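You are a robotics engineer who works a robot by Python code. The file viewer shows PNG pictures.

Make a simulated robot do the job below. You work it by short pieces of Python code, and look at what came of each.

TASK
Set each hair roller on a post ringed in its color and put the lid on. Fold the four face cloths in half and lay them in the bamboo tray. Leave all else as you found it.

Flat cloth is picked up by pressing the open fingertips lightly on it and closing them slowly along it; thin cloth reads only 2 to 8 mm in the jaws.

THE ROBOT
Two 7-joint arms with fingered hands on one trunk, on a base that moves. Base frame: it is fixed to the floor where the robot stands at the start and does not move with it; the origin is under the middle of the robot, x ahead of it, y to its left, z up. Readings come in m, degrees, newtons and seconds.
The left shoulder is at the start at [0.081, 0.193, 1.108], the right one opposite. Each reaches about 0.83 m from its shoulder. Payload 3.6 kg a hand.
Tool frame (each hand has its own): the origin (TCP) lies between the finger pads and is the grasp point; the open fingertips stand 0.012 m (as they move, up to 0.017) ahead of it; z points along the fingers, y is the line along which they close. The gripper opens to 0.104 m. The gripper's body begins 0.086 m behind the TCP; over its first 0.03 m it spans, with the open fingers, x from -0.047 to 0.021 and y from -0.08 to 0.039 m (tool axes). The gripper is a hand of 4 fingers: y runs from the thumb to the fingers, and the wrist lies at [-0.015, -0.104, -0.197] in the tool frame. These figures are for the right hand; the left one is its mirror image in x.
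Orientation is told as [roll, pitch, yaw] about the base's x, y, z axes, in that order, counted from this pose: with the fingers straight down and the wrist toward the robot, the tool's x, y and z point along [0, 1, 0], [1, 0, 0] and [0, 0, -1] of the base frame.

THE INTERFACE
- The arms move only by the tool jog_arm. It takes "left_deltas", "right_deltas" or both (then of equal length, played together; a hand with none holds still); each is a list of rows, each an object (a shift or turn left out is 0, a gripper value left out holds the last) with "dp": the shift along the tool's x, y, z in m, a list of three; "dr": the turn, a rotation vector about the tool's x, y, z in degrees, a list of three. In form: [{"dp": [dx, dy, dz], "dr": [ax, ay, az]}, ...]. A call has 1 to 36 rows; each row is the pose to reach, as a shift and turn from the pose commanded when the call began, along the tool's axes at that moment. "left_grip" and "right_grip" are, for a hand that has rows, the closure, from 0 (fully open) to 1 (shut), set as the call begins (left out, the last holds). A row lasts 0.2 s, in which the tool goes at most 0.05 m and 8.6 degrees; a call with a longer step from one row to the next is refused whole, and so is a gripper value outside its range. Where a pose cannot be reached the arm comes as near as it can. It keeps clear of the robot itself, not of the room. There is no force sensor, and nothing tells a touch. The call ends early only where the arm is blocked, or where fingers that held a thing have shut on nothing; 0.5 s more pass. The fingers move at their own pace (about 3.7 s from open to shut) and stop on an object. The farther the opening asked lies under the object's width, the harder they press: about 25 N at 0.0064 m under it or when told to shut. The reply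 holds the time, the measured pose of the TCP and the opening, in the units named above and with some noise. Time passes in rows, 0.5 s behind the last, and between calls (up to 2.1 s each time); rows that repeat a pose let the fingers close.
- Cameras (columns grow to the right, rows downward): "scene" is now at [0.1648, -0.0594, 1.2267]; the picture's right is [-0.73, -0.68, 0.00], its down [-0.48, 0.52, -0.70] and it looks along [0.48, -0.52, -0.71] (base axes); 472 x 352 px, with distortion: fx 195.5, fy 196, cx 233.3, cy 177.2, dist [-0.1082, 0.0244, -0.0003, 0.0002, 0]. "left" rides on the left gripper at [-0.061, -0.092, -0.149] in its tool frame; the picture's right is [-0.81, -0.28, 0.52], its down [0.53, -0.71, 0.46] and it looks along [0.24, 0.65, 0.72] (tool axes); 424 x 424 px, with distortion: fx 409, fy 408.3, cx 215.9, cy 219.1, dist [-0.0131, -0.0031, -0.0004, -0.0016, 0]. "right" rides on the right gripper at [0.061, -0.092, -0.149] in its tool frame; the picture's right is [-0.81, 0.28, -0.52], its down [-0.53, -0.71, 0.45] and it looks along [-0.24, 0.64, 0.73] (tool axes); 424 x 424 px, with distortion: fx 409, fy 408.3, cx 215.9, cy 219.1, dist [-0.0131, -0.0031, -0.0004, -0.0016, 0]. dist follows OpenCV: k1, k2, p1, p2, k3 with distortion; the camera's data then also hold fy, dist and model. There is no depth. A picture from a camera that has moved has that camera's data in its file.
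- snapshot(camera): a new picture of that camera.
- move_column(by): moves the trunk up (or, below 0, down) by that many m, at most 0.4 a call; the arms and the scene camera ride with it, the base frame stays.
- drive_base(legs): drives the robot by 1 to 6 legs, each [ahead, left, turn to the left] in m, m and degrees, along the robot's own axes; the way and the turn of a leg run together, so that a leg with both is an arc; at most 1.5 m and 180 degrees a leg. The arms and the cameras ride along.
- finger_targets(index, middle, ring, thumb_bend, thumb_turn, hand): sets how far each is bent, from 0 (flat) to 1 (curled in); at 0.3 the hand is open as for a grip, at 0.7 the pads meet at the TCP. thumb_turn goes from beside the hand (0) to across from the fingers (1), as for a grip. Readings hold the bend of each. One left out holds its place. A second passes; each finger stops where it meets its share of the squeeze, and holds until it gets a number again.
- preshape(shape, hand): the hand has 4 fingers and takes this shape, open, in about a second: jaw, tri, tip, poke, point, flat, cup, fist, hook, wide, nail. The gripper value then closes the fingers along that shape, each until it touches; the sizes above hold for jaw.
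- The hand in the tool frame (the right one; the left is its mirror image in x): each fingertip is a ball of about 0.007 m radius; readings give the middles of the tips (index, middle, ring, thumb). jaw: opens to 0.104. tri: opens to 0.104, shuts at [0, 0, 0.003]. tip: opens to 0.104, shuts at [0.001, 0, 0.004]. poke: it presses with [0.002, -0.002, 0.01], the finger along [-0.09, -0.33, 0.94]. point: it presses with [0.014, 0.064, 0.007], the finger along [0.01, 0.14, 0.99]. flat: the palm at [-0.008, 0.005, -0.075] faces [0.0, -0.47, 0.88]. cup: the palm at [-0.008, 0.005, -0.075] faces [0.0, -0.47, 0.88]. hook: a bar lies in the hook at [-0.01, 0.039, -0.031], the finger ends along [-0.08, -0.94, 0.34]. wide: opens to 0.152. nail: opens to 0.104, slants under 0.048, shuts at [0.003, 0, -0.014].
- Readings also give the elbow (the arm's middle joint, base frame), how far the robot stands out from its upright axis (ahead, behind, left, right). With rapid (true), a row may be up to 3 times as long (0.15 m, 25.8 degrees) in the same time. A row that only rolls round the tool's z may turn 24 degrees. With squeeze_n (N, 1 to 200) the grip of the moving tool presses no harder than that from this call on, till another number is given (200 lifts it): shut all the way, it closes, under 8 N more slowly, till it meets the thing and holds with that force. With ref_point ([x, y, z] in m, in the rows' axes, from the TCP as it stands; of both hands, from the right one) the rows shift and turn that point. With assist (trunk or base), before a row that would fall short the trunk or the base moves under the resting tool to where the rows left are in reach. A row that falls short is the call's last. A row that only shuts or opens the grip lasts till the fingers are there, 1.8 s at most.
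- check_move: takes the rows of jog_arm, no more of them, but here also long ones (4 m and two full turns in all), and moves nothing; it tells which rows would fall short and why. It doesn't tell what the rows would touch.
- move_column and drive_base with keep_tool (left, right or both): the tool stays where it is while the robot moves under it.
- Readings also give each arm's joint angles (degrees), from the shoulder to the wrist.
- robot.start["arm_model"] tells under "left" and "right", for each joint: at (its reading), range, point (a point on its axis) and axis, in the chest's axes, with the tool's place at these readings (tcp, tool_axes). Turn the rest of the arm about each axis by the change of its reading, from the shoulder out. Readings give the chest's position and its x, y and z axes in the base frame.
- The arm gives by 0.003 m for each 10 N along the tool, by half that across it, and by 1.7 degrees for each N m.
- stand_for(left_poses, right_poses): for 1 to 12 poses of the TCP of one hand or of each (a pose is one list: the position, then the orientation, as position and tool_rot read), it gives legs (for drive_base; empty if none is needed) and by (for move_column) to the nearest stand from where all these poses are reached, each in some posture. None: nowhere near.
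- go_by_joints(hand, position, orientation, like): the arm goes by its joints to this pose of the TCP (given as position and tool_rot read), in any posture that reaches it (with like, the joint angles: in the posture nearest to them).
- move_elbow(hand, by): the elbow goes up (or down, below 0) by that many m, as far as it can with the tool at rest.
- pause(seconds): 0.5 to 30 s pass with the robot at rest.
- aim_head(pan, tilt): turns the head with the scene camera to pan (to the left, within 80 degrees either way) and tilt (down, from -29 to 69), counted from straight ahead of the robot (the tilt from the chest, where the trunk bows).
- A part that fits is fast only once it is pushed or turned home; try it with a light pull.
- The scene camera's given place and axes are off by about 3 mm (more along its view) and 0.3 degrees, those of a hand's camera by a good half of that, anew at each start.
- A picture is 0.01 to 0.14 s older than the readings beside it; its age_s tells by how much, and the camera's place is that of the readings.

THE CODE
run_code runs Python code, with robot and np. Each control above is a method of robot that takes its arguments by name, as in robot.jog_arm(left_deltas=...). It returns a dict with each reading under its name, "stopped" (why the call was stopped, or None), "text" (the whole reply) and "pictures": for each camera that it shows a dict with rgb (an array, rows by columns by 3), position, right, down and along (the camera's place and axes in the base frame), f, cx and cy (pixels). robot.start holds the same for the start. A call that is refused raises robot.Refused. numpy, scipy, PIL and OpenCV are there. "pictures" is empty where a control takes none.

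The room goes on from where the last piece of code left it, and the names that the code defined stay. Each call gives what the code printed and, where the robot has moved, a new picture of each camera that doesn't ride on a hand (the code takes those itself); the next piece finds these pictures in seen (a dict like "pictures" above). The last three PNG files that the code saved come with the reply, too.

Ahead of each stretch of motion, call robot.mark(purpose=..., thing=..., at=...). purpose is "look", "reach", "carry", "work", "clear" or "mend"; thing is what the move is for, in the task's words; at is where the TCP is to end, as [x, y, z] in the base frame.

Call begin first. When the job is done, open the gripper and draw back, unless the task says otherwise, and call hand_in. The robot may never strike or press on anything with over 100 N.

Request:
begin()

```text
The code runs in /workdir/runs/start0.
clock: 0.0
left_position: [0.4819, -0.0006, 0.9677]
left_tool_rot: [0.0, 0.0, 0.1]
left_finger_gap: 0.1037
left_shape: jaw
left_bend: [0.3, 0.3, 0.3, 0.3, 0.97]
left_fingertips: [[-0.0058, 0.0578, 0.0034], [0.011, 0.0591, 0.0037], [0.0282, 0.0606, -0.0002], [-0.0007, -0.059, 0.0017]]
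left_joint angles: [126.2, 25.7, -83.0, 120.1, 60.3, -97.6, 90.5]
left_elbow: [0.373, 0.302, 1.132]
right_position: [0.3141, -0.4244, 0.919]
right_tool_rot: [0.1, 0.1, -0.1]
right_finger_gap: 0.1037
right_shape: jaw
right_bend: [0.3, 0.3, 0.3, 0.3, 0.97]
right_fingertips: [[0.006, 0.058, 0.0034], [-0.0115, 0.0586, 0.0036], [-0.028, 0.0592, 0.0], [0.0001, -0.0589, 0.0028]]
right_joint angles: [51.5, 142.0, -59.9, 136.1, -35.8, 3.2, 149.1]
right_elbow: [0.018, -0.405, 1.33]
trunk travel left (down, up): [-0.34, 0.196]
robot x, y, heading: [0.0016, 0.0014, 0.1]
stands out: [0.56, 0.28, 0.36, 0.52]
chest position: [0.0636, -0.0, 1.1187]
chest axes: [[0.8463, 0.0, -0.5327], [0.0, 1.0, 0.0], [0.5327, 0.0, 0.8463]]
head pan, tilt: [-47.1, 45.2]
at 0 s; pictures: scene
```

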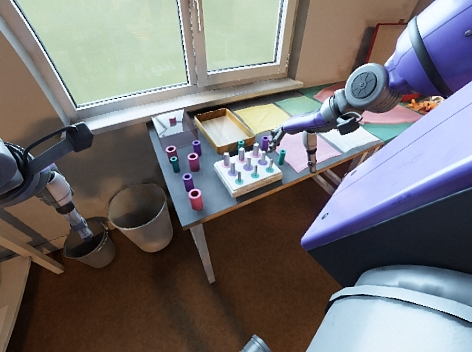

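```python
import numpy as np, cv2, json
from PIL import Image
print(robot.start.keys())
for k,v in robot.start.items():
    if k not in('pictures','text'): print(k, v)
def save(p,name,scale=2,crop=None):
    im=p['rgb']
    if crop is not None:
        x0,y0,x1,y1=crop; im=im[y0:y1,x0:x1]
    im=cv2.resize(im,None,fx=scale,fy=scale,interpolation=cv2.INTER_CUBIC)
    Image.fromarray(im).save(name)
r=robot.snapshot(camera='scene'); print(r.keys()); P0=r['pictures']['scene']; print({k:v for k,v in P0.items() if k!='rgb'})
save(P0,'s.png',4,(120,60,472,260))
for c in('left','right'):
    p=robot.snapshot(camera=c)['pictures'][c]; save(p,c+'.png',2); print({k:v for k,v in p.items() if k!='rgb'})
    globals()['P0'+c]=p
```

```text
dict_keys(['stopped', 'text', 'clock', 'left_position', 'left_tool_rot', 'left_finger_gap', 'left_shape', 'left_bend', 'left_fingertips', 'left_joint angles', 'left_elbow', 'right_position', 'right_tool_rot', 'right_finger_gap', 'right_shape', 'right_bend', 'right_fingertips', 'right_joint angles', 'right_elbow', 'trunk travel left (down, up)', 'robot x, y, heading', 'stands out', 'chest position', 'chest axes', 'head pan, tilt', 'pictures', 'arm_model'])
stopped None
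clock 0.0
left_position [0.4819, -0.0006, 0.9677]
left_tool_rot [0.0, 0.0, 0.1]
left_finger_gap 0.1037
left_shape jaw
left_bend [0.3, 0.3, 0.3, 0.3, 0.97]
left_fingertips [[-0.0058, 0.0578, 0.0034], [0.011, 0.0591, 0.0037], [0.0282, 0.0606, -0.0002], [-0.0007, -0.059, 0.0017]]
left_joint angles [126.2, 25.7, -83.0, 120.1, 60.3, -97.6, 90.5]
left_elbow [0.373, 0.302, 1.132]
right_position [0.3141, -0.4244, 0.919]
right_tool_rot [0.1, 0.1, -0.1]
right_finger_gap 0.1037
right_shape jaw
right_bend [0.3, 0.3, 0.3, 0.3, 0.97]
right_fingertips [[0.006, 0.058, 0.0034], [-0.0115, 0.0586, 0.0036], [-0.028, 0.0592, 0.0], [0.0001, -0.0589, 0.0028]]
right_joint angles [51.5, 142.0, -59.9, 136.1, -35.8, 3.2, 149.1]
right_elbow [0.018, -0.405, 1.33]
trunk travel left (down, up) [-0.34, 0.196]
robot x, y, heading [0.0016, 0.0014, 0.1]
stands out [0.56, 0.28, 0.36, 0.52]
chest position [0.0636, -0.0, 1.1187]
chest axes [[0.8463, 0.0, -0.5327], [0.0, 1.0, 0.0], [0.5327, 0.0, 0.8463]]
head pan, tilt [-47.1, 45.2]
arm_model {'left': {'at': [126.22, 25.73, -82.97, 120.07, 60.33, -97.56, 90.53], 'range': [[-66.0, 170.0], [-23.0, 147.0], [-147.0, 147.0], [2.0, 144.0], [-164.0, 164.0], [-115.0, 115.0], [-172.0, 172.0]], 'point': [[0.02, 0.1246, 0.0], [0.02, 0.1926, 0.0], [0.088, 0.2332, 0.0498], [0.2548, 0.302, 0.1764], [0.2655, 0.2085, 0.1986], [0.2409, 0.0144, 0.2062], [0.2923, 0.0144, 0.1867]], 'axis': [[0.0, -1.0, 0.0], [-0.5909, 0.0, 0.8068], [-0.7268, -0.4341, -0.5323], [0.6293, -0.1102, -0.7693], [0.1259, 0.9913, -0.039], [-0.3548, 0.0082, -0.9349], [-0.9349, -0.0001, 0.3548]], 'slides': [False, False, False, False, False, False, False], 'tcp': [0.4344, -0.0006, 0.095], 'tool_axes': [[-0.0005, 1.0, -0.001], [0.846, 0.0009, 0.5331], [0.5331, -0.0006, -0.846]]}, 'right': {'at': [51.49, 142.01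, -59.92, 136.14, -35.79, 3.24, 149.13], 'range': [[-66.0, 170.0], [-23.0, 147.0], [-147.0, 147.0], [2.0, 144.0], [-164.0, 164.0], [-115.0, 115.0], [-172.0, 172.0]], 'point': [[0.02, -0.1246, 0.0], [0.02, -0.1926, 0.0], [-0.0377, -0.2502, 0.0459], [-0.1511, -0.4046, 0.1549], [-0.0608, -0.434, 0.1373], [0.1252, -0.4396, 0.0762], [0.1766, -0.4396, 0.0565]], 'axis': [[0.0, -1.0, 0.0], [-0.6227, 0.0, -0.7825], [-0.6166, -0.6156, 0.4907], [0.2974, 0.3949, 0.8692], [0.9497, -0.0286, -0.312], [0.1838, 0.8574, 0.4808], [0.9338, 0.0005, -0.3577]], 'slides': [False, False, False, False, False, False, False], 'tcp': [0.3184, -0.4244, -0.0356], 'tool_axes': [[0.0002, 1.0, 0.0019], [0.8477, -0.0012, 0.5305], [0.5305, 0.0015, -0.8477]]}}
dict_keys(['stopped', 'text', 'taken', 'pictures'])
{'position': array([ 0.1648, -0.0594,  1.2267]), 'right': array([-0.732 , -0.6813,  0.    ]), 'down': array([-0.4834,  0.5193, -0.7047]), 'along': array([ 0.4801, -0.5158, -0.7095]), 'f': 195.5, 'cx': 233.3, 'cy': 177.2, 'fy': 196.0, 'dist': array([-0.1082,  0.0244, -0.0003,  0.0002,  0.    ]), 'model': 'radial', 'age_s': 0.045}
{'position': array([ 0.3903, -0.0611,  1.1168]), 'right': array([-0.2747, -0.8118, -0.5154]), 'down': array([-0.7124,  0.5318, -0.4578]), 'along': array([ 0.6457,  0.2414, -0.7244]), 'f': 409.0, 'cx': 215.9, 'cy': 219.1, 'fy': 408.3, 'dist': array([-0.0131, -0.0031, -0.0004, -0.0016,  0.    ]), 'model': 'radial', 'age_s': 0.04}
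{'position': array([ 0.2226, -0.3632,  1.0689]), 'right': array([ 0.2739, -0.8108,  0.5173]), 'down': array([-0.7155, -0.5312, -0.4537]), 'along': array([ 0.6427, -0.2458, -0.7256]), 'f': 409.0, 'cx': 215.9, 'cy': 219.1, 'fy': 408.3, 'dist': array([-0.0131, -0.0031, -0.0004, -0.0016,  0.    ]), 'model': 'radial', 'age_s': 0.029}
at 0 s; pictures: s.png, left.png, right.png
```

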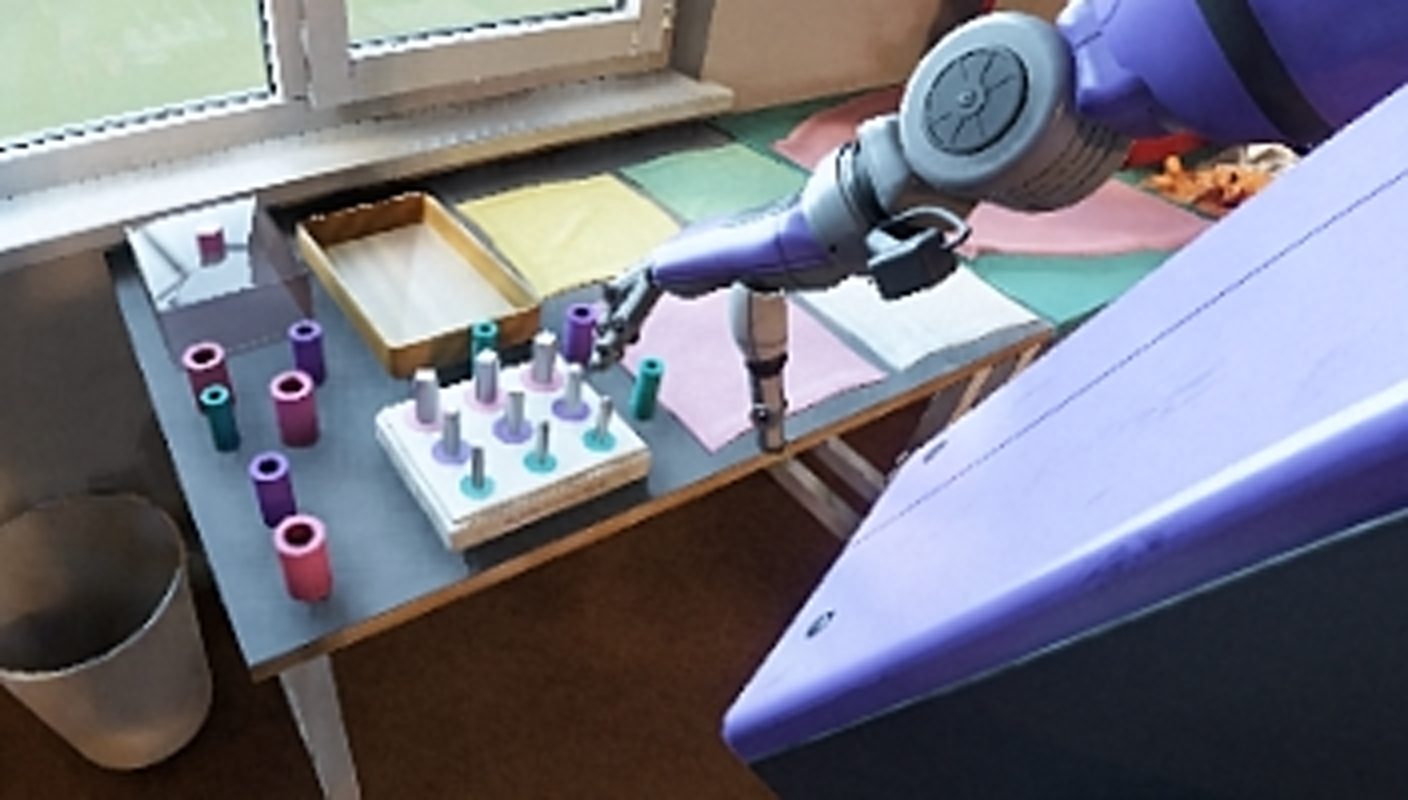

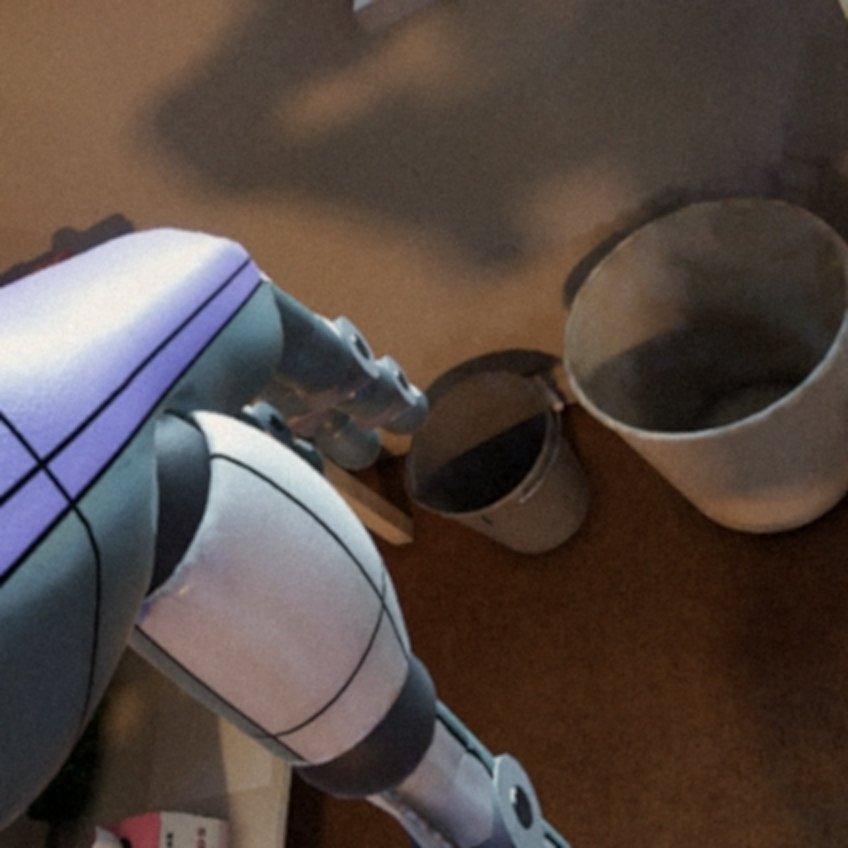

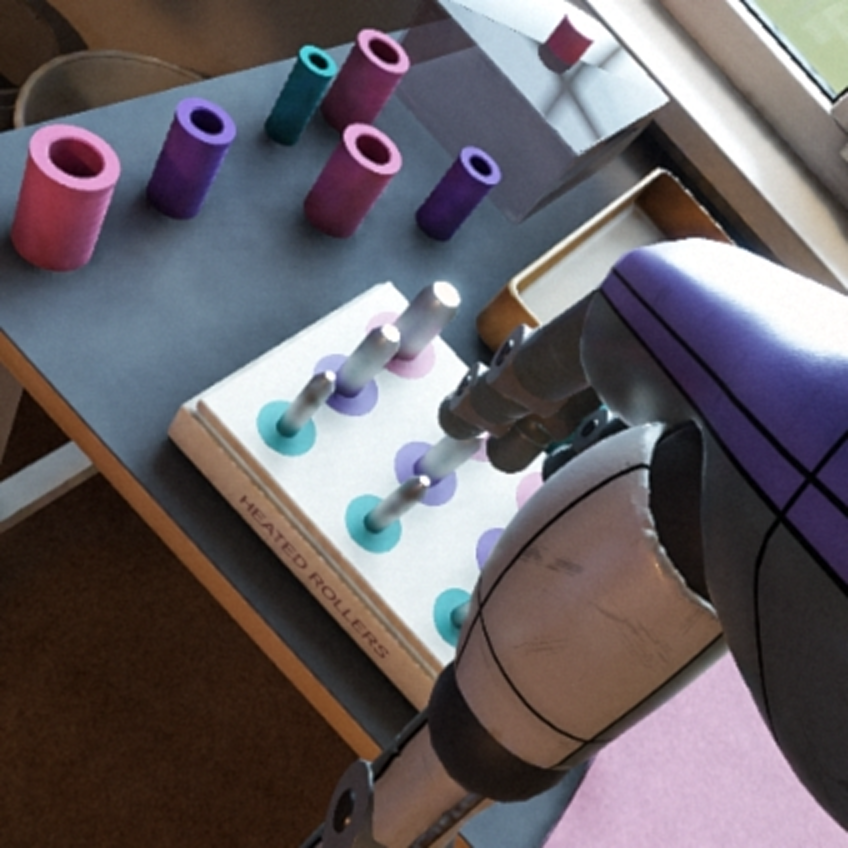

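```python
from scipy.spatial.transform import Rotation as Rot
def Kd(p): return np.array([[p['f'],0,p['cx']],[0,p['fy'],p['cy']],[0,0,1.]]),np.array(p['dist'],float)
def Rc(p):
    M=np.array([p['right'],p['down'],p['along']],float).T
    U,S,Vt=np.linalg.svd(M); return U@Vt
def ray(p,uv):
    K,d=Kd(p); n=cv2.undistortPointsIter(np.array(uv,float).reshape(-1,1,2),K,d,None,None,(3,60,1e-10)).reshape(-1,2)
    v=np.c_[n,np.ones(len(n))]@Rc(p).T
    v/=np.linalg.norm(v,axis=1)[:,None]
    return v[0] if np.ndim(uv)==1 else v
def proj(p,X):
    K,d=Kd(p); X=np.array(X,float); Y=(X.reshape(-1,3)-p['position'])@Rc(p)
    uv=cv2.projectPoints(Y,np.zeros(3),np.zeros(3),K,d)[0].reshape(-1,2)
    return uv[0] if X.ndim==1 else uv
def onz(p,uv,z):
    v=ray(p,uv); o=np.array(p['position'])
    if v.ndim==1: return o+v*(z-o[2])/v[2]
    return o+v*((z-o[2])/v[:,2])[:,None]
def tri(obs):
    A=np.zeros((3,3));b=np.zeros(3)
    for p,uv in obs:
        v=ray(p,uv);M=np.eye(3)-np.outer(v,v);A+=M;b+=M@p['position']
    X=np.linalg.solve(A,b)
    return X,[np.round(proj(p,X)-uv,1) for p,uv in obs]
np.set_printoptions(precision=4,suppress=True,linewidth=150)
S=lambda u,v:(P0,np.array([120+(u+.5)/4-.5,60+(v+.5)/4-.5]))
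Rr=lambda u,v:(P0right,np.array([(u+.5)/2-.5,(v+.5)/2-.5]))
for n,a,b in [('pink1',S(301,533),Rr(74,156)),('purp1',S(269,467),Rr(206,121)),('teal1',S(215,396),Rr(317,61)),('pink2',S(204,356),Rr(383,51)),('pink3',S(292,384),Rr(372,148)),('purp2',S(305,331),Rr(479,165)),('knob',S(210,233),Rr(577,31)),
 ('postT1',S(477,449),Rr(328,377)),('postP1',S(451,413),Rr(389,333)),('postK1',S(426,373),Rr(446,293)),('postT2',S(544,425),Rr(424,481)),('ringT1',S(477,486),Rr(286,427)),('ringT2',S(541,461),Rr(373,523))]:
    print(n,*tri([a,b]))
```

```text
pink1 [ 0.5042 -0.2564  0.7805] [array([0.2, 0.4]), array([ 1.2, -1.2])]
purp1 [ 0.5816 -0.2849  0.7767] [array([0.1, 0.4]), array([ 0.9, -0.8])]
teal1 [ 0.6903 -0.3065  0.7768] [array([0.1, 0.5]), array([ 1.1, -0.9])]
pink2 [ 0.7484 -0.3336  0.7769] [array([0.1, 0.5]), array([ 1.2, -0.9])]
pink3 [ 0.6477 -0.3623  0.7799] [array([0.1, 0.6]), array([ 1.5, -1.2])]
purp2 [ 0.7072 -0.4252  0.7776] [array([0.1, 0.4]), array([ 1.1, -0.8])]
knob [ 0.886  -0.4421  0.8141] [array([0. , 0.4]), array([ 1. , -0.6])]
postT1 [ 0.4574 -0.3995  0.7997] [array([-0. , -0.1]), array([-0.3,  0.3])]
postP1 [ 0.4998 -0.4148  0.802 ] [array([0., 0.]), array([ 0., -0.])]
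postK1 [ 0.5446 -0.4319  0.8072] [array([0.1, 0.6]), array([ 1.6, -1.3])]
postT2 [ 0.4357 -0.457   0.8011] [array([-0.1, -0.2]), array([-0.6,  0.6])]
ringT1 [ 0.4553 -0.3992  0.7576] [array([0.1, 0.2]), array([ 0.6, -0.7])]
ringT2 [ 0.4326 -0.4555  0.7609] [array([0.2, 0.3]), array([ 0.7, -0.9])]
at 0 s; pictures: none, as the robot has not moved
```

```python
def ortho(p,z,xr,yr,res=0.001,grid=0.05):
    xs=np.arange(xr[1],xr[0],-res); ys=np.arange(yr[1],yr[0],-res)
    X,Y=np.meshgrid(xs,ys,indexing='ij')
    pts=np.c_[X.ravel(),Y.ravel(),np.full(X.size,z)]
    Yc=(pts-p['position'])@Rc(p)
    n=Yc[:,:2]/Yc[:,2:3]; r2=(n**2).sum(1); k=p['dist']
    s=1+k[0]*r2+k[1]*r2**2
    xd=n[:,0]*s+2*k[2]*n[:,0]*n[:,1]+k[3]*(r2+2*n[:,0]**2); yd=n[:,1]*s+k[2]*(r2+2*n[:,1]**2)+2*k[3]*n[:,0]*n[:,1]
    u=xd*p['f']+p['cx']; v=yd*p['fy']+p['cy']
    bad=(Yc[:,2]<0.01)|(r2>4); u[bad]=-10
    im=cv2.remap(p['rgb'],u.reshape(X.shape).astype('f4'),v.reshape(X.shape).astype('f4'),cv2.INTER_CUBIC)
    if grid:
        ov=im.copy()
        for gx in np.arange(np.ceil(xr[0]/grid)*grid,xr[1],grid):
            r=int(round((xr[1]-gx)/res)); cv2.line(ov,(0,r),(im.shape[1],r),(255,255,0),1); cv2.putText(im,'%.2f'%gx,(2,r-2),0,0.4,(255,255,0),1);cv2.putText(ov,'%.2f'%gx,(2,r-2),0,0.4,(255,255,0),1)
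        for gy in np.arange(np.ceil(yr[0]/grid)*grid,yr[1],grid):
            c=int(round((yr[1]-gy)/res)); cv2.line(ov,(c,0),(c,im.shape[0]),(255,255,0),1); cv2.putText(im,'%.2f'%gy,(c+2,12),0,0.4,(255,255,0),1);cv2.putText(ov,'%.2f'%gy,(c+2,12),0,0.4,(255,255,0),1)
        im=cv2.addWeighted(im,.7,ov,.3,0)
    return im
def sv(im,n): Image.fromarray(im).save(n)
print(tri([S(251,667),Rr(0,320)]))
# roller bases
print(onz(P0right,Rr(54,240)[1],0.72),onz(P0right,Rr(174,197)[1],0.72),onz(P0right,Rr(332,212)[1],0.72))
sv(ortho(P0,0.72,(-0.1,1.1),(-1.5,-0.1),0.00125,0.1),'o1.png')
sv(ortho(P0right,0.72,(0.2,1.1),(-0.9,-0.1),0.001,0.1),'o2.png')
save(P0,'s.png',3)
```

```text
(array([ 0.5764, -0.2146,  0.5409]), [array([1.6, 2.3]), array([ 5. , -6.4])])
[ 0.5044 -0.2574  0.72  ] [ 0.5778 -0.2857  0.72  ] [ 0.6477 -0.3626  0.72  ]
at 0 s; pictures: o1.png, o2.png, s.png
```

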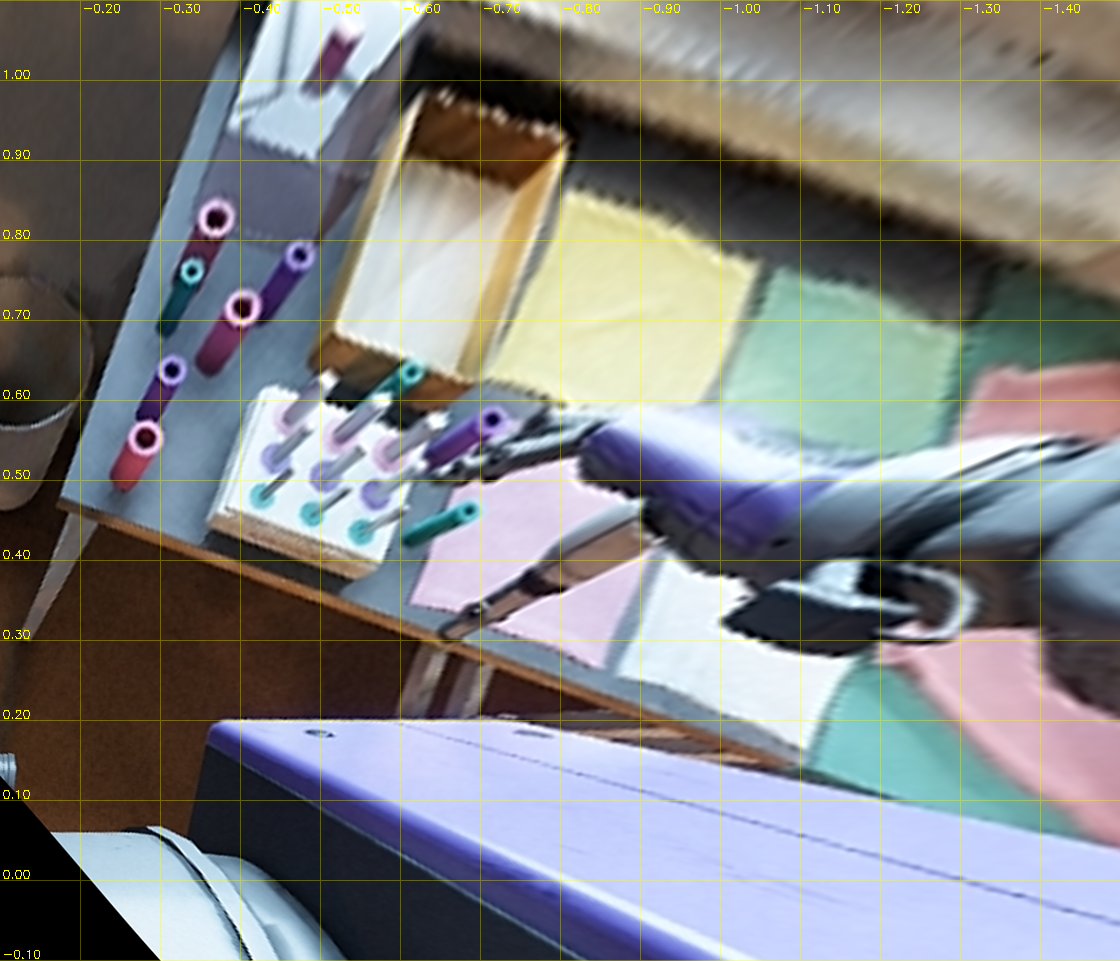

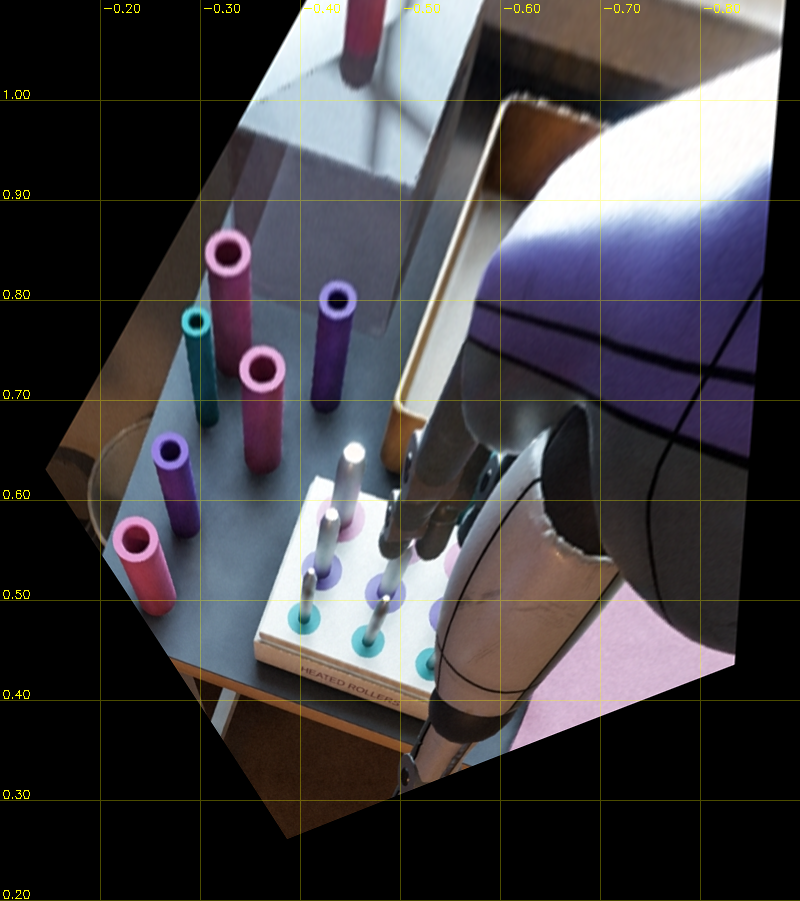

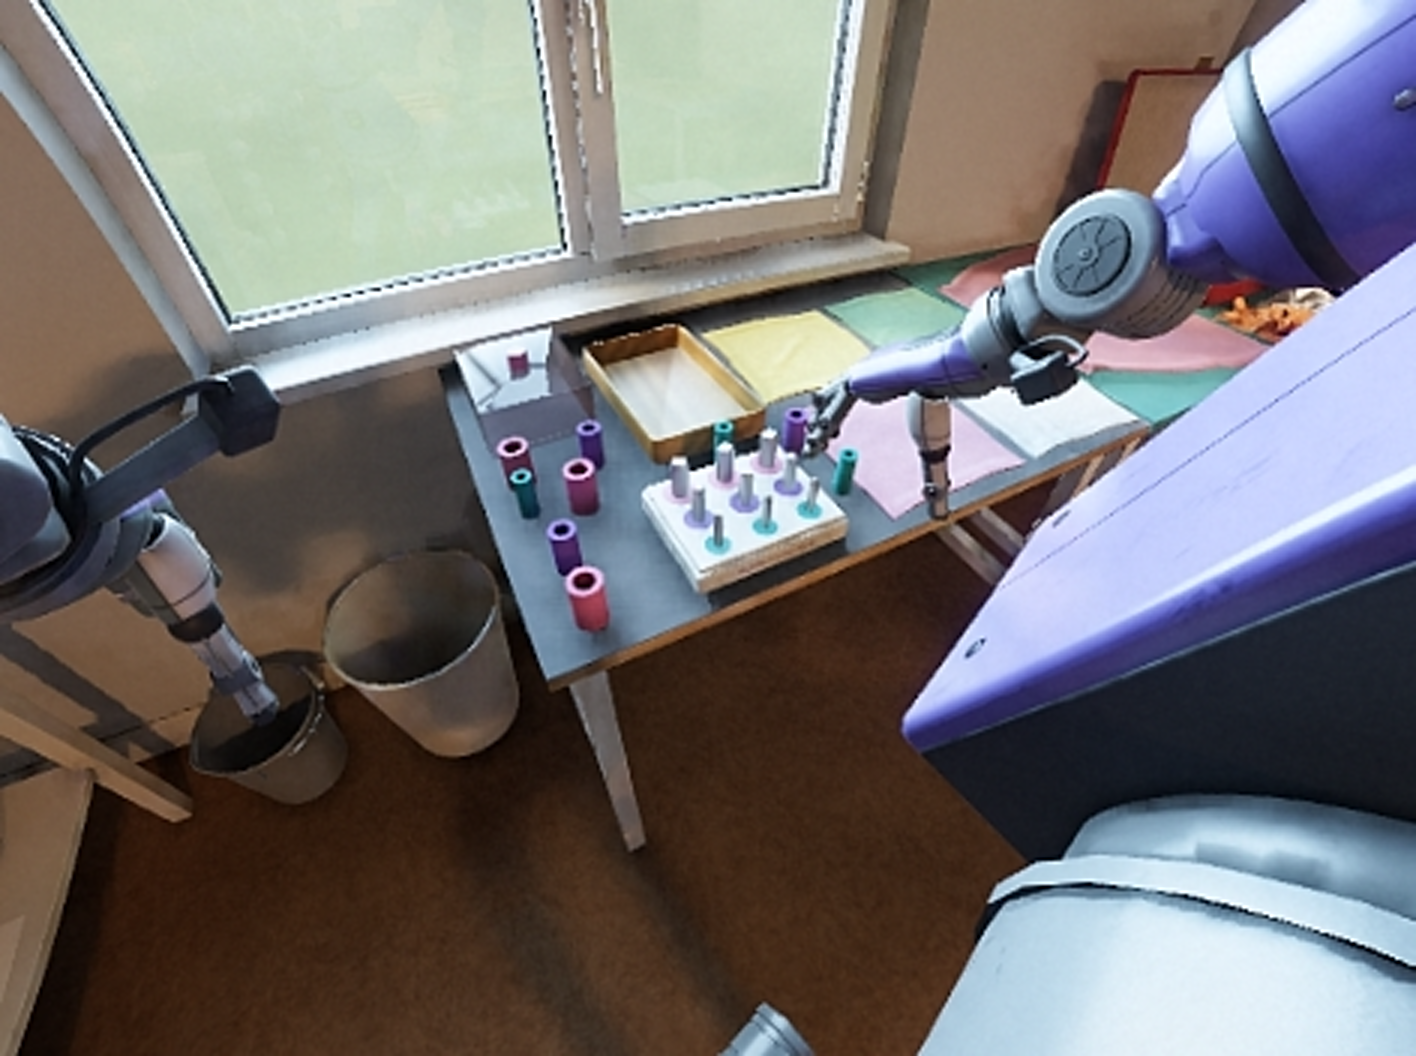

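```python
from scipy.optimize import least_squares
R0=np.array([[0,1,0],[1,0,0],[0,0,-1.]]).T
def rpy2R(r): return Rot.from_euler('xyz',r,degrees=True).as_matrix()@R0
def R2rpy(R): return Rot.from_matrix(R@R0.T).as_euler('xyz',degrees=True)
AM=robot.start['arm_model']
def rotm(ax,th):
    x,y,z=ax;c=np.cos(th);s=np.sin(th);C=1-c
    return np.array([[c+x*x*C,x*y*C-z*s,x*z*C+y*s],[y*x*C+z*s,c+y*y*C,y*z*C-x*s],[z*x*C-y*s,z*y*C+x*s,c+z*z*C]])
AMd={}
for h in AM:
    m=AM[h];ax=np.array(m['axis']);ax/=np.linalg.norm(ax,axis=1)[:,None]
    U,_,Vt=np.linalg.svd(np.array(m['tool_axes']).T)
    AMd[h]=dict(at=np.array(m['at']),rng=np.array(m['range']),pt=np.array(m['point']),ax=ax,tcp=np.array(m['tcp']),R=U@Vt)
def fk(h,q,full=False):
    m=AMd[h];R=np.eye(3);t=np.zeros(3);pts=[];axs=[]
    for i in range(7):
        pts.append(R@m['pt'][i]+t);axs.append(R@m['ax'][i])
        Ri=rotm(m['ax'][i],np.radians(q[i]-m['at'][i]));ti=m['pt'][i]-Ri@m['pt'][i]
        t=R@ti+t;R=R@Ri
    if full: return R@m['tcp']+t,R@m['R'],np.array(pts),np.array(axs)
    return R@m['tcp']+t,R@m['R']
def ik(h,p,R,chest,q0,it=80,wq=0.0):
    cp,cR=chest;pl=cR.T@(np.array(p)-cp);Rl=cR.T@R;q=np.array(q0,float);rg=AMd[h]['rng']
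    for k in range(it):
        pp,RR,pts,axs=fk(h,q,True)
        e=np.r_[pl-pp,0.25*Rot.from_matrix(Rl@RR.T).as_rotvec()]
        if np.linalg.norm(e)<2e-4 and (wq==0 or k>25):break
        J=np.r_[np.cross(axs,pp-pts).T,0.25*axs.T]
        Jp=J.T@np.linalg.inv(J@J.T+1e-4*np.eye(6))
        dq=Jp@e
        if wq:
            u=(q-rg.mean(1))/((rg[:,1]-rg[:,0])/2)
            dq+=(np.eye(7)-Jp@J)@(-wq*u**5)
        s=np.abs(dq).max()
        if s>0.3:dq*=0.3/s
        q=np.clip(q+np.degrees(dq),rg[:,0]+1,rg[:,1]-1)
    pp,RR,pts,axs=fk(h,q,True)
    return q,np.linalg.norm(e),pts@cR.T+cp
def chest_of(r): return np.array(r['chest position']),np.array(r['chest axes']).T
st=robot.start
for h in('left','right'):
    p,R,pts,_=fk(h,st[h+'_joint angles'],True);cp,cR=chest_of(st);print(cR@p+cp,R2rpy(cR@R),pts@cR.T+cp)
TH=np.radians(-20);TA=np.array([np.cos(TH),np.sin(TH),0]);TB=np.array([-np.sin(TH),np.cos(TH),0]);TO=np.array([0.475,-0.175,0])
def T2W(a,b,z): return TO+a*TA+b*TB+np.array([0,0,z])
def W2T(p): d=np.array(p)-TO; return np.stack([d@TA,d@TB,d[...,2]],-1)
L=[[*T2W(a,b,z),0,0,y-20] for a,b,z,y in[(0.055,-0.067,0.77,-45),(0.311,-0.056,0.77,-80),(0.304,-0.156,0.77,-80),(0.15,-0.34,0.81,-45),(0.055,-0.22,0.81,-45),(0.478,-0.13,0.81,-10),(0.103,-0.278,0.86,-100)]]
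Rg=[[*T2W(a,b,z),0,0,y-20] for a,b,z,y in[(0.227,-0.317,0.77,80),(0.204,-0.415,0.77,45),(0.1,-0.426,0.77,0),(0.055,-0.34,0.81,45),(0.055,-0.278,0.81,45)]]
print(robot.stand_for(left_poses=L,right_poses=Rg))
# cloth: far ones
print(robot.stand_for(left_poses=[[*T2W(0.54,-0.33,0.73),0,0,-110],[*T2W(0.54,-0.58,0.73),0,0,-110]],right_poses=[[*T2W(0.33,-0.33,0.73),0,0,70],[*T2W(0.33,-0.58,0.73),0,0,70]]))
```

```text
[ 0.4816 -0.0006  0.9674] [ 0.0463 -0.0289 -0.0014] [[0.0805 0.1246 1.108 ]
 [0.0805 0.1926 1.108 ]
 [0.1646 0.2332 1.1139]
 [0.3733 0.3018 1.1321]
 [0.3941 0.2083 1.1452]
 [0.3771 0.0142 1.1646]
 [0.4102 0.0143 1.1207]]
[ 0.3145 -0.4247  0.9192] [ 0.0208  0.0773 -0.0538] [[ 0.0805 -0.1246  1.108 ]
 [ 0.0805 -0.1926  1.108 ]
 [ 0.0561 -0.2502  1.1776]
 [ 0.0182 -0.4046  1.3302]
 [ 0.0853 -0.4341  1.2673]
 [ 0.2103 -0.4397  1.1166]
 [ 0.2433 -0.4398  1.0726]]
{'stopped': None, 'text': 'legs: [[0.15, -0.375, 0.0], [0.0, 0.0, -30.0]]\nby: 0.1', 'legs': [[0.15, -0.375, 0.0], [0.0, 0.0, -30.0]], 'by': 0.1, 'pictures': {}}
{'stopped': None, 'text': 'legs: [[0.3, -0.6, 0.0], [0.0, 0.0, -30.0]]\nby: -0.1', 'legs': [[0.3, -0.6, 0.0], [0.0, 0.0, -30.0]], 'by': -0.1, 'pictures': {}}
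at 0 s; pictures: scene
```

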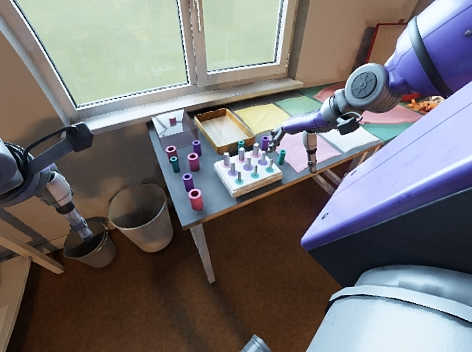

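```python
def chest_at(a,b,head=-20,dz=0,loc=None):
    cp,cR=loc if loc is not None else chest_of(robot.start)
    Rz=Rot.from_euler('z',head,degrees=True).as_matrix()
    return T2W(a,b,0)+Rz@cp+np.array([0,0,dz]),Rz@cR
qL=np.array(st['left_joint angles']);qR=np.array(st['right_joint angles'])
def marg(h,q): rg=AMd[h]['rng'];return np.minimum(q-rg[:,0],rg[:,1]-q).min()
for a in(-0.33,-0.27,-0.22):
    ch=chest_at(a,-0.25);print('a',a)
    for h,Ls,q0 in(('left',L,qL),('right',Rg,qR)):
        for P in Ls:
            q,e,pts=ik(h,P[:3],rpy2R(P[3:]),ch,q0,wq=0.1)
            print(h,W2T(P[:3]).round(2),P[5]+20,q.round(0),'e%.3f'%e,'m%.0f'%marg(h,q),W2T(pts[3]).round(2))
```

```text
a -0.33
left [ 0.05 -0.07  0.77] -45 [ 96.  78. -94. 134.  49. -38.  24.] e0.000 m10 [-0.16  0.24  1.06]
left [ 0.31 -0.06  0.77] -80 [103.  29. -74.  40. 111. -71. -80.] e0.000 m38 [0.02 0.07 1.02]
left [ 0.3  -0.16  0.77] -80 [102.  24. -77.  50. 107. -63. -65.] e0.000 m47 [0.03 0.05 1.01]
left [ 0.15 -0.34  0.81] -45 [107.  21. -91. 107.  47. -61.  49.] e0.000 m37 [0.04 0.03 1.03]
left [ 0.05 -0.22  0.81] -45 [102.  47. -93. 137.  39. -64.  53.] e0.000 m7 [-0.03  0.15  1.03]
left [ 0.48 -0.13  0.81] -10 [111.   7. -91.  23.  83. -42.   8.] e0.045 m21 [ 0.06 -0.05  1.05]
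left [ 0.1  -0.28  0.86] -100 [110.  33. -84. 106.  99. -60. -32.] e0.000 m38 [0.02 0.09 1.05]
right [ 0.23 -0.32  0.77] 80 [-54. 146.  56.  81. -42.  33. 119.] e0.027 m1 [ 0.02 -0.6   1.11]
right [ 0.2  -0.42  0.77] 45 [-33. 145.  22. 103. -15.  -2. 123.] e0.000 m2 [ 0.   -0.61  1.19]
right [ 0.1  -0.43  0.77] 0 [-40. 132.  34. 135.  22. -61. 115.] e0.000 m9 [-0.03 -0.66  1.15]
right [ 0.05 -0.34  0.81] 45 [-29. 140.  30. 140.  19. -34.  91.] e0.000 m4 [-0.02 -0.63  1.21]
right [ 0.05 -0.28  0.81] 45 [-42. 144.  49. 137.  30. -46.  84.] e0.000 m3 [ 0.01 -0.61  1.16]
a -0.27
left [ 0.05 -0.07  0.77] -45 [ 77.  85. -83. 143.  37. -39.  31.] e0.010 m1 [-0.15  0.25  1.07]
left [ 0.31 -0.06  0.77] -80 [100.  44. -79.  69. 111. -62. -67.] e0.000 m53 [0.04 0.14 1.02]
left [ 0.3  -0.16  0.77] -80 [102.  37. -83.  76. 104. -55. -52.] e0.000 m60 [0.06 0.11 1.02]
left [ 0.15 -0.34  0.81] -45 [106.  22. -94. 119.  41. -68.  59.] e0.000 m25 [0.1  0.03 1.02]
left [ 0.05 -0.22  0.81] -45 [ 91.  48. -88. 143.  31. -75.  56.] e0.044 m1 [0.01 0.15 0.99]
left [ 0.48 -0.13  0.81] -10 [109.  17. -82.  45.  65. -49.  23.] e0.000 m40 [0.11 0.01 1.04]
left [ 0.1  -0.28  0.86] -100 [111.  37. -87. 120.  92. -56. -20.] e0.000 m24 [0.07 0.1  1.06]
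right [ 0.23 -0.32  0.77] 80 [-45. 146.  44.  98. -42.  20. 123.] e0.004 m1 [ 0.08 -0.6   1.15]
right [ 0.2  -0.42  0.77] 45 [-28. 142.  18. 117.  -9. -11. 114.] e0.000 m5 [ 0.04 -0.63  1.21]
right [ 0.1  -0.43  0.77] 0 [-45. 127.  34. 143.  15. -71. 116.] e0.027 m1 [ 0.01 -0.68  1.13]
right [ 0.05 -0.34  0.81] 45 [-37. 128.  36. 143.  19. -48.  82.] e0.080 m1 [ 0.01 -0.68  1.16]
right [ 0.05 -0.28  0.81] 45 [-49. 142.  53. 143.  24. -60.  87.] e0.047 m1 [ 0.07 -0.62  1.13]
a -0.22
left [ 0.05 -0.07  0.77] -45 [ 70.  92. -85. 143.  23. -36.  39.] e0.084 m1 [-0.13  0.26  1.1 ]
left [ 0.31 -0.06  0.77] -80 [100.  53. -83.  85. 110. -56. -61.] e0.000 m54 [0.06 0.18 1.03]
left [ 0.3  -0.16  0.77] -80 [103.  44. -87.  91. 101. -49. -43.] e0.000 m53 [0.09 0.14 1.03]
left [ 0.15 -0.34  0.81] -45 [105.  21. -96. 128.  36. -74.  68.] e0.000 m16 [0.15 0.03 1.02]
left [ 0.05 -0.22  0.81] -45 [ 86.  49. -91. 143.  22. -82.  60.] e0.120 m1 [0.04 0.16 0.97]
left [ 0.48 -0.13  0.81] -10 [108.  28. -85.  69.  57. -53.  39.] e0.000 m51 [0.14 0.07 1.04]
left [ 0.1  -0.28  0.86] -100 [111.  38. -89. 131.  85. -55.  -9.] e0.000 m13 [0.12 0.11 1.06]
right [ 0.23 -0.32  0.77] 80 [-38. 146.  34. 111. -38.   9. 123.] e0.013 m1 [ 0.12 -0.6   1.18]
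right [ 0.2  -0.42  0.77] 45 [-26. 137.  15. 127.  -7. -18. 108.] e0.000 m10 [ 0.08 -0.65  1.21]
right [ 0.1  -0.43  0.77] 0 [-47. 125.  28. 143.   6. -80. 119.] e0.104 m1 [ 0.05 -0.69  1.12]
right [ 0.05 -0.34  0.81] 45 [-34. 124.  27. 143.  11. -55.  84.] e0.185 m1 [ 0.04 -0.69  1.16]
right [ 0.05 -0.28  0.81] 45 [-52. 143.  50. 143.  18. -70.  92.] e0.130 m1 [ 0.12 -0.61  1.11]
at 0 s; pictures: none, as the robot has not moved
```

```python
robot.mark(purpose='reach',thing='hair rollers',at=[float(x) for x in T2W(0.15,-0.25,0.968)])
r=robot.drive_base(legs=[[0.130,-0.280,-20]]);print(r['text'])
PD=r['pictures']
robot.mark(purpose='look',thing='hair rollers and posts',at=list(r['left_position']))
r=robot.aim_head(pan=0,tilt=55);print(r['text'])
last=r
def snap(c): return robot.snapshot(camera=c)['pictures'][c]
A1={c:snap(c) for c in('scene','left','right')}
for c in A1: save(A1[c],c+'.png',3 if c=='scene' else 2)
```

```text
clock: 3.2
left_position: [0.5259, -0.4691, 0.9679]
left_tool_rot: [0.0, -0.1, -20.5]
left_finger_gap: 0.1037
left_shape: jaw
left_bend: [0.3, 0.3, 0.3, 0.3, 0.97]
left_fingertips: [[-0.0058, 0.0578, 0.0034], [0.011, 0.0591, 0.0037], [0.0282, 0.0606, -0.0002], [-0.0007, -0.059, 0.0017]]
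left_joint angles: [126.2, 25.7, -83.0, 120.1, 60.3, -97.6, 90.5]
left_elbow: [0.531, -0.148, 1.132]
right_position: [0.2199, -0.8069, 0.9193]
right_tool_rot: [0.1, 0.1, -20.7]
right_finger_gap: 0.1037
right_shape: jaw
right_bend: [0.3, 0.3, 0.3, 0.3, 0.97]
right_fingertips: [[0.006, 0.058, 0.0034], [-0.0115, 0.0586, 0.0036], [-0.028, 0.0592, 0.0], [0.0001, -0.0589, 0.0028]]
right_joint angles: [51.5, 142.0, -59.9, 136.1, -35.8, 3.3, 149.1]
right_elbow: [-0.05, -0.685, 1.33]
trunk travel left (down, up): [-0.34, 0.196]
robot x, y, heading: [0.0724, -0.3011, -20.7]
stands out: [0.56, 0.28, 0.36, 0.52]
chest position: [0.1345, -0.3214, 1.1187]
chest axes: [[0.7924, -0.2978, -0.5323], [0.3516, 0.9362, -0.0004], [0.4985, -0.1868, 0.8465]]
head pan, tilt: [-47.1, 45.2]
clock: 4.7
left_position: [0.5262, -0.4699, 0.9677]
left_tool_rot: [0.0, 0.0, -20.5]
left_finger_gap: 0.1037
left_shape: jaw
left_bend: [0.3, 0.3, 0.3, 0.3, 0.97]
left_fingertips: [[-0.0058, 0.0578, 0.0034], [0.011, 0.0591, 0.0037], [0.0282, 0.0606, -0.0002], [-0.0007, -0.059, 0.0017]]
left_joint angles: [126.2, 25.7, -83.0, 120.1, 60.3, -97.6, 90.5]
left_elbow: [0.531, -0.148, 1.132]
right_position: [0.2201, -0.8077, 0.9191]
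right_tool_rot: [0.1, 0.1, -20.7]
right_finger_gap: 0.1037
right_shape: jaw
right_bend: [0.3, 0.3, 0.3, 0.3, 0.97]
right_fingertips: [[0.006, 0.058, 0.0034], [-0.0115, 0.0586, 0.0036], [-0.028, 0.0592, 0.0], [0.0001, -0.0589, 0.0028]]
right_joint angles: [51.5, 142.0, -59.9, 136.1, -35.8, 3.2, 149.1]
right_elbow: [-0.05, -0.685, 1.33]
trunk travel left (down, up): [-0.34, 0.196]
robot x, y, heading: [0.0724, -0.3014, -20.7]
stands out: [0.56, 0.28, 0.36, 0.52]
chest position: [0.1348, -0.3222, 1.1187]
chest axes: [[0.7923, -0.2976, -0.5327], [0.3517, 0.9361, 0.0], [0.4986, -0.1873, 0.8463]]
head pan, tilt: [-0.1, 55.0]
at 5 s; pictures: scene, scene.png, left.png, right.png
```

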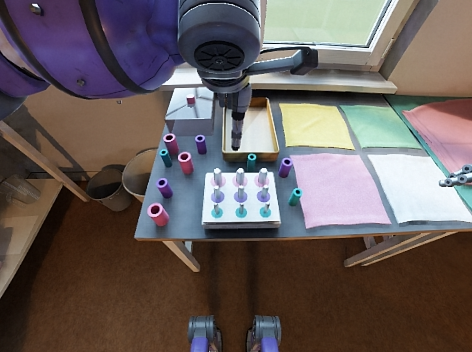

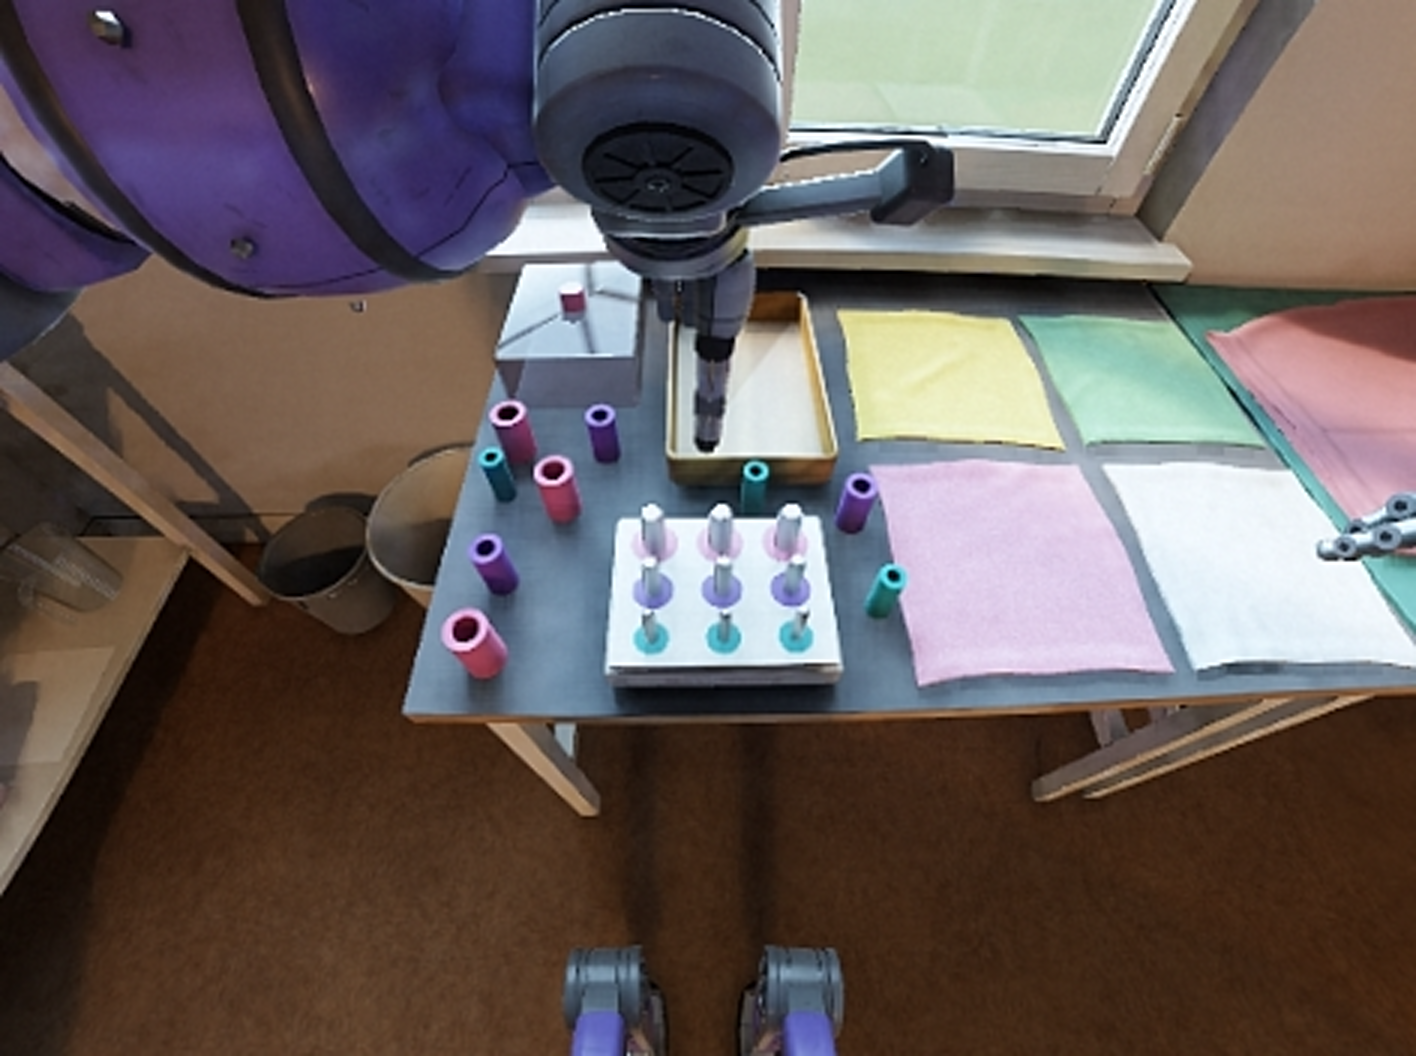

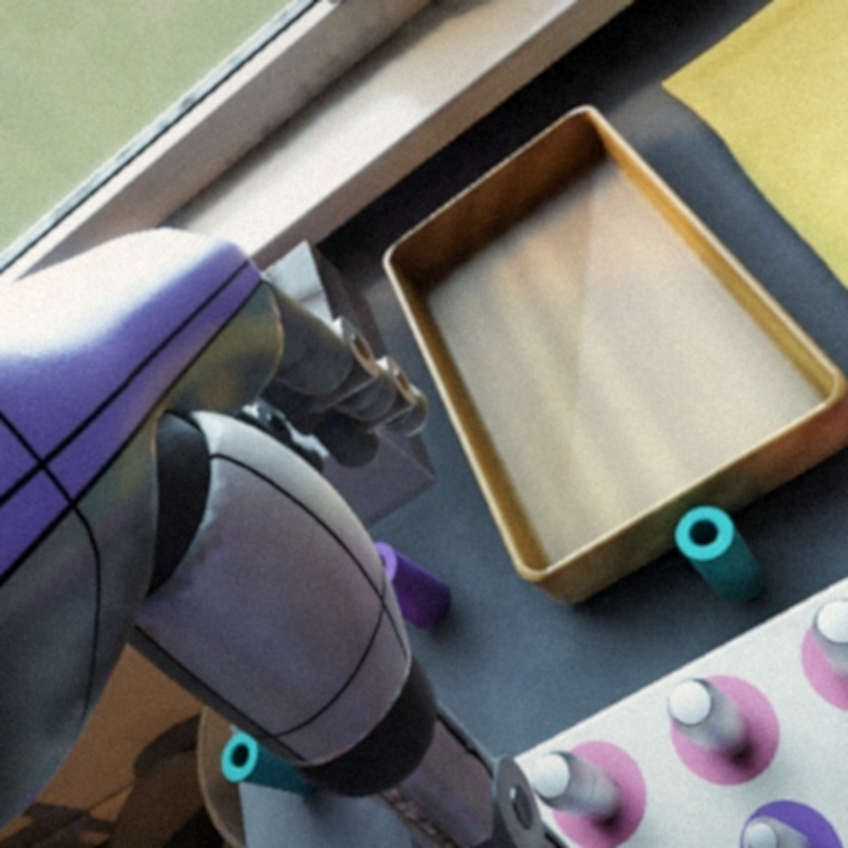

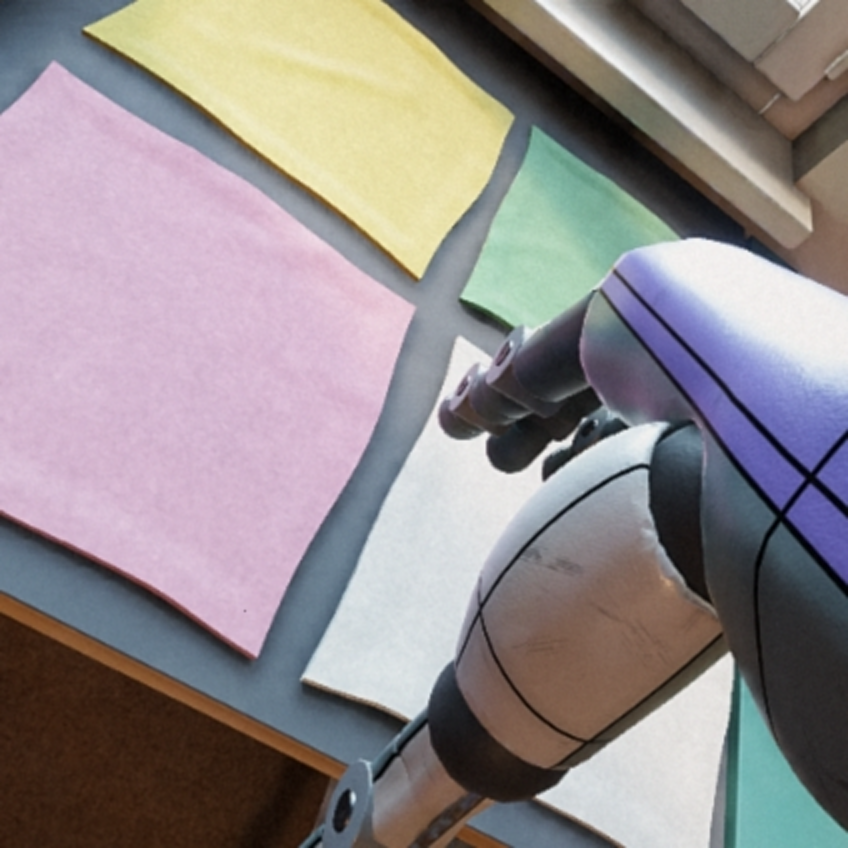

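```python
def snapavg(c,n=6):
    ps=[snap(c) for _ in range(n)]
    p=dict(ps[0]);p['rgbf']=np.mean([q['rgb'] for q in ps],0).astype('f4');p['rgb']=np.clip(p['rgbf']+.5,0,255).astype('u1')
    for k in('position','right','down','along'): p[k]=np.mean([q[k] for q in ps],0)
    p['sd']=np.std([q['position'] for q in ps],0);p['isd']=np.std([q['rgb'] for q in ps],0).mean();p['cam']=c
    return p
A1={c:snapavg(c) for c in('scene','left','right')}
for c in A1: print(c,A1[c]['position'],A1[c]['sd'],A1[c]['isd'],A1[c]['along'])
P0['cam']='scene';P0right['cam']='right';P0left['cam']='left'
def zoom(p,crop,s,name=None,marks=None,step=10):
    x0,y0,x1,y1=crop
    im=cv2.resize(p['rgb'][y0:y1,x0:x1],None,fx=s,fy=s,interpolation=cv2.INTER_CUBIC)
    if step:
        for x in range((x0//step+1)*step,x1,step):
            c=int((x-x0+.5)*s);cv2.line(im,(c,0),(c,6),(255,255,0),1);cv2.putText(im,str(x),(c-10,18),0,0.35,(255,255,0),1)
        for y in range((y0//step+1)*step,y1,step):
            c=int((y-y0+.5)*s);cv2.line(im,(0,c),(6,c),(255,255,0),1);cv2.putText(im,str(y),(8,c+4),0,0.35,(255,255,0),1)
    if marks is not None:
        for m in marks:
            for u,v in np.atleast_2d(m):
                if np.isfinite(u) and abs(u)<2000 and abs(v)<2000: cv2.circle(im,(int(((u-x0+.5)*s-.5)*16),int(((v-y0+.5)*s-.5)*16)),18,(255,40,0),-1,cv2.LINE_AA,4)
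    if name: sv(im,name)
    return im
zoom(A1['scene'],(130,80,320,245),7,'s.png')
def orthoT(p,z,ar,br,res=0.001,grid=0.05):
    q=dict(p);M=np.array([TA,TB,[0,0,1]])
    q['position']=W2T(p['position'])
    for k in('right','down','along'):q[k]=M@p[k]
    return ortho(q,z,ar,br,res,grid)
sv(orthoT(A1['scene'],0.72,(-0.05,0.7),(-1.1,0.05),0.001,0.1),'o1.png')
```

```text
scene [ 0.2452 -0.3639  1.2135] [0. 0. 0.] 0.8861847007008323 [ 0.536  -0.2025 -0.8196]
left [ 0.4188 -0.4944  1.1168] [0. 0. 0.] 6.865926773102429 [ 0.6898 -0.0008 -0.724 ]
right [ 0.156  -0.7183  1.069 ] [0. 0. 0.] 5.656258307483107 [ 0.5157 -0.4559 -0.7254]
at 5 s; pictures: s.png, o1.png
```

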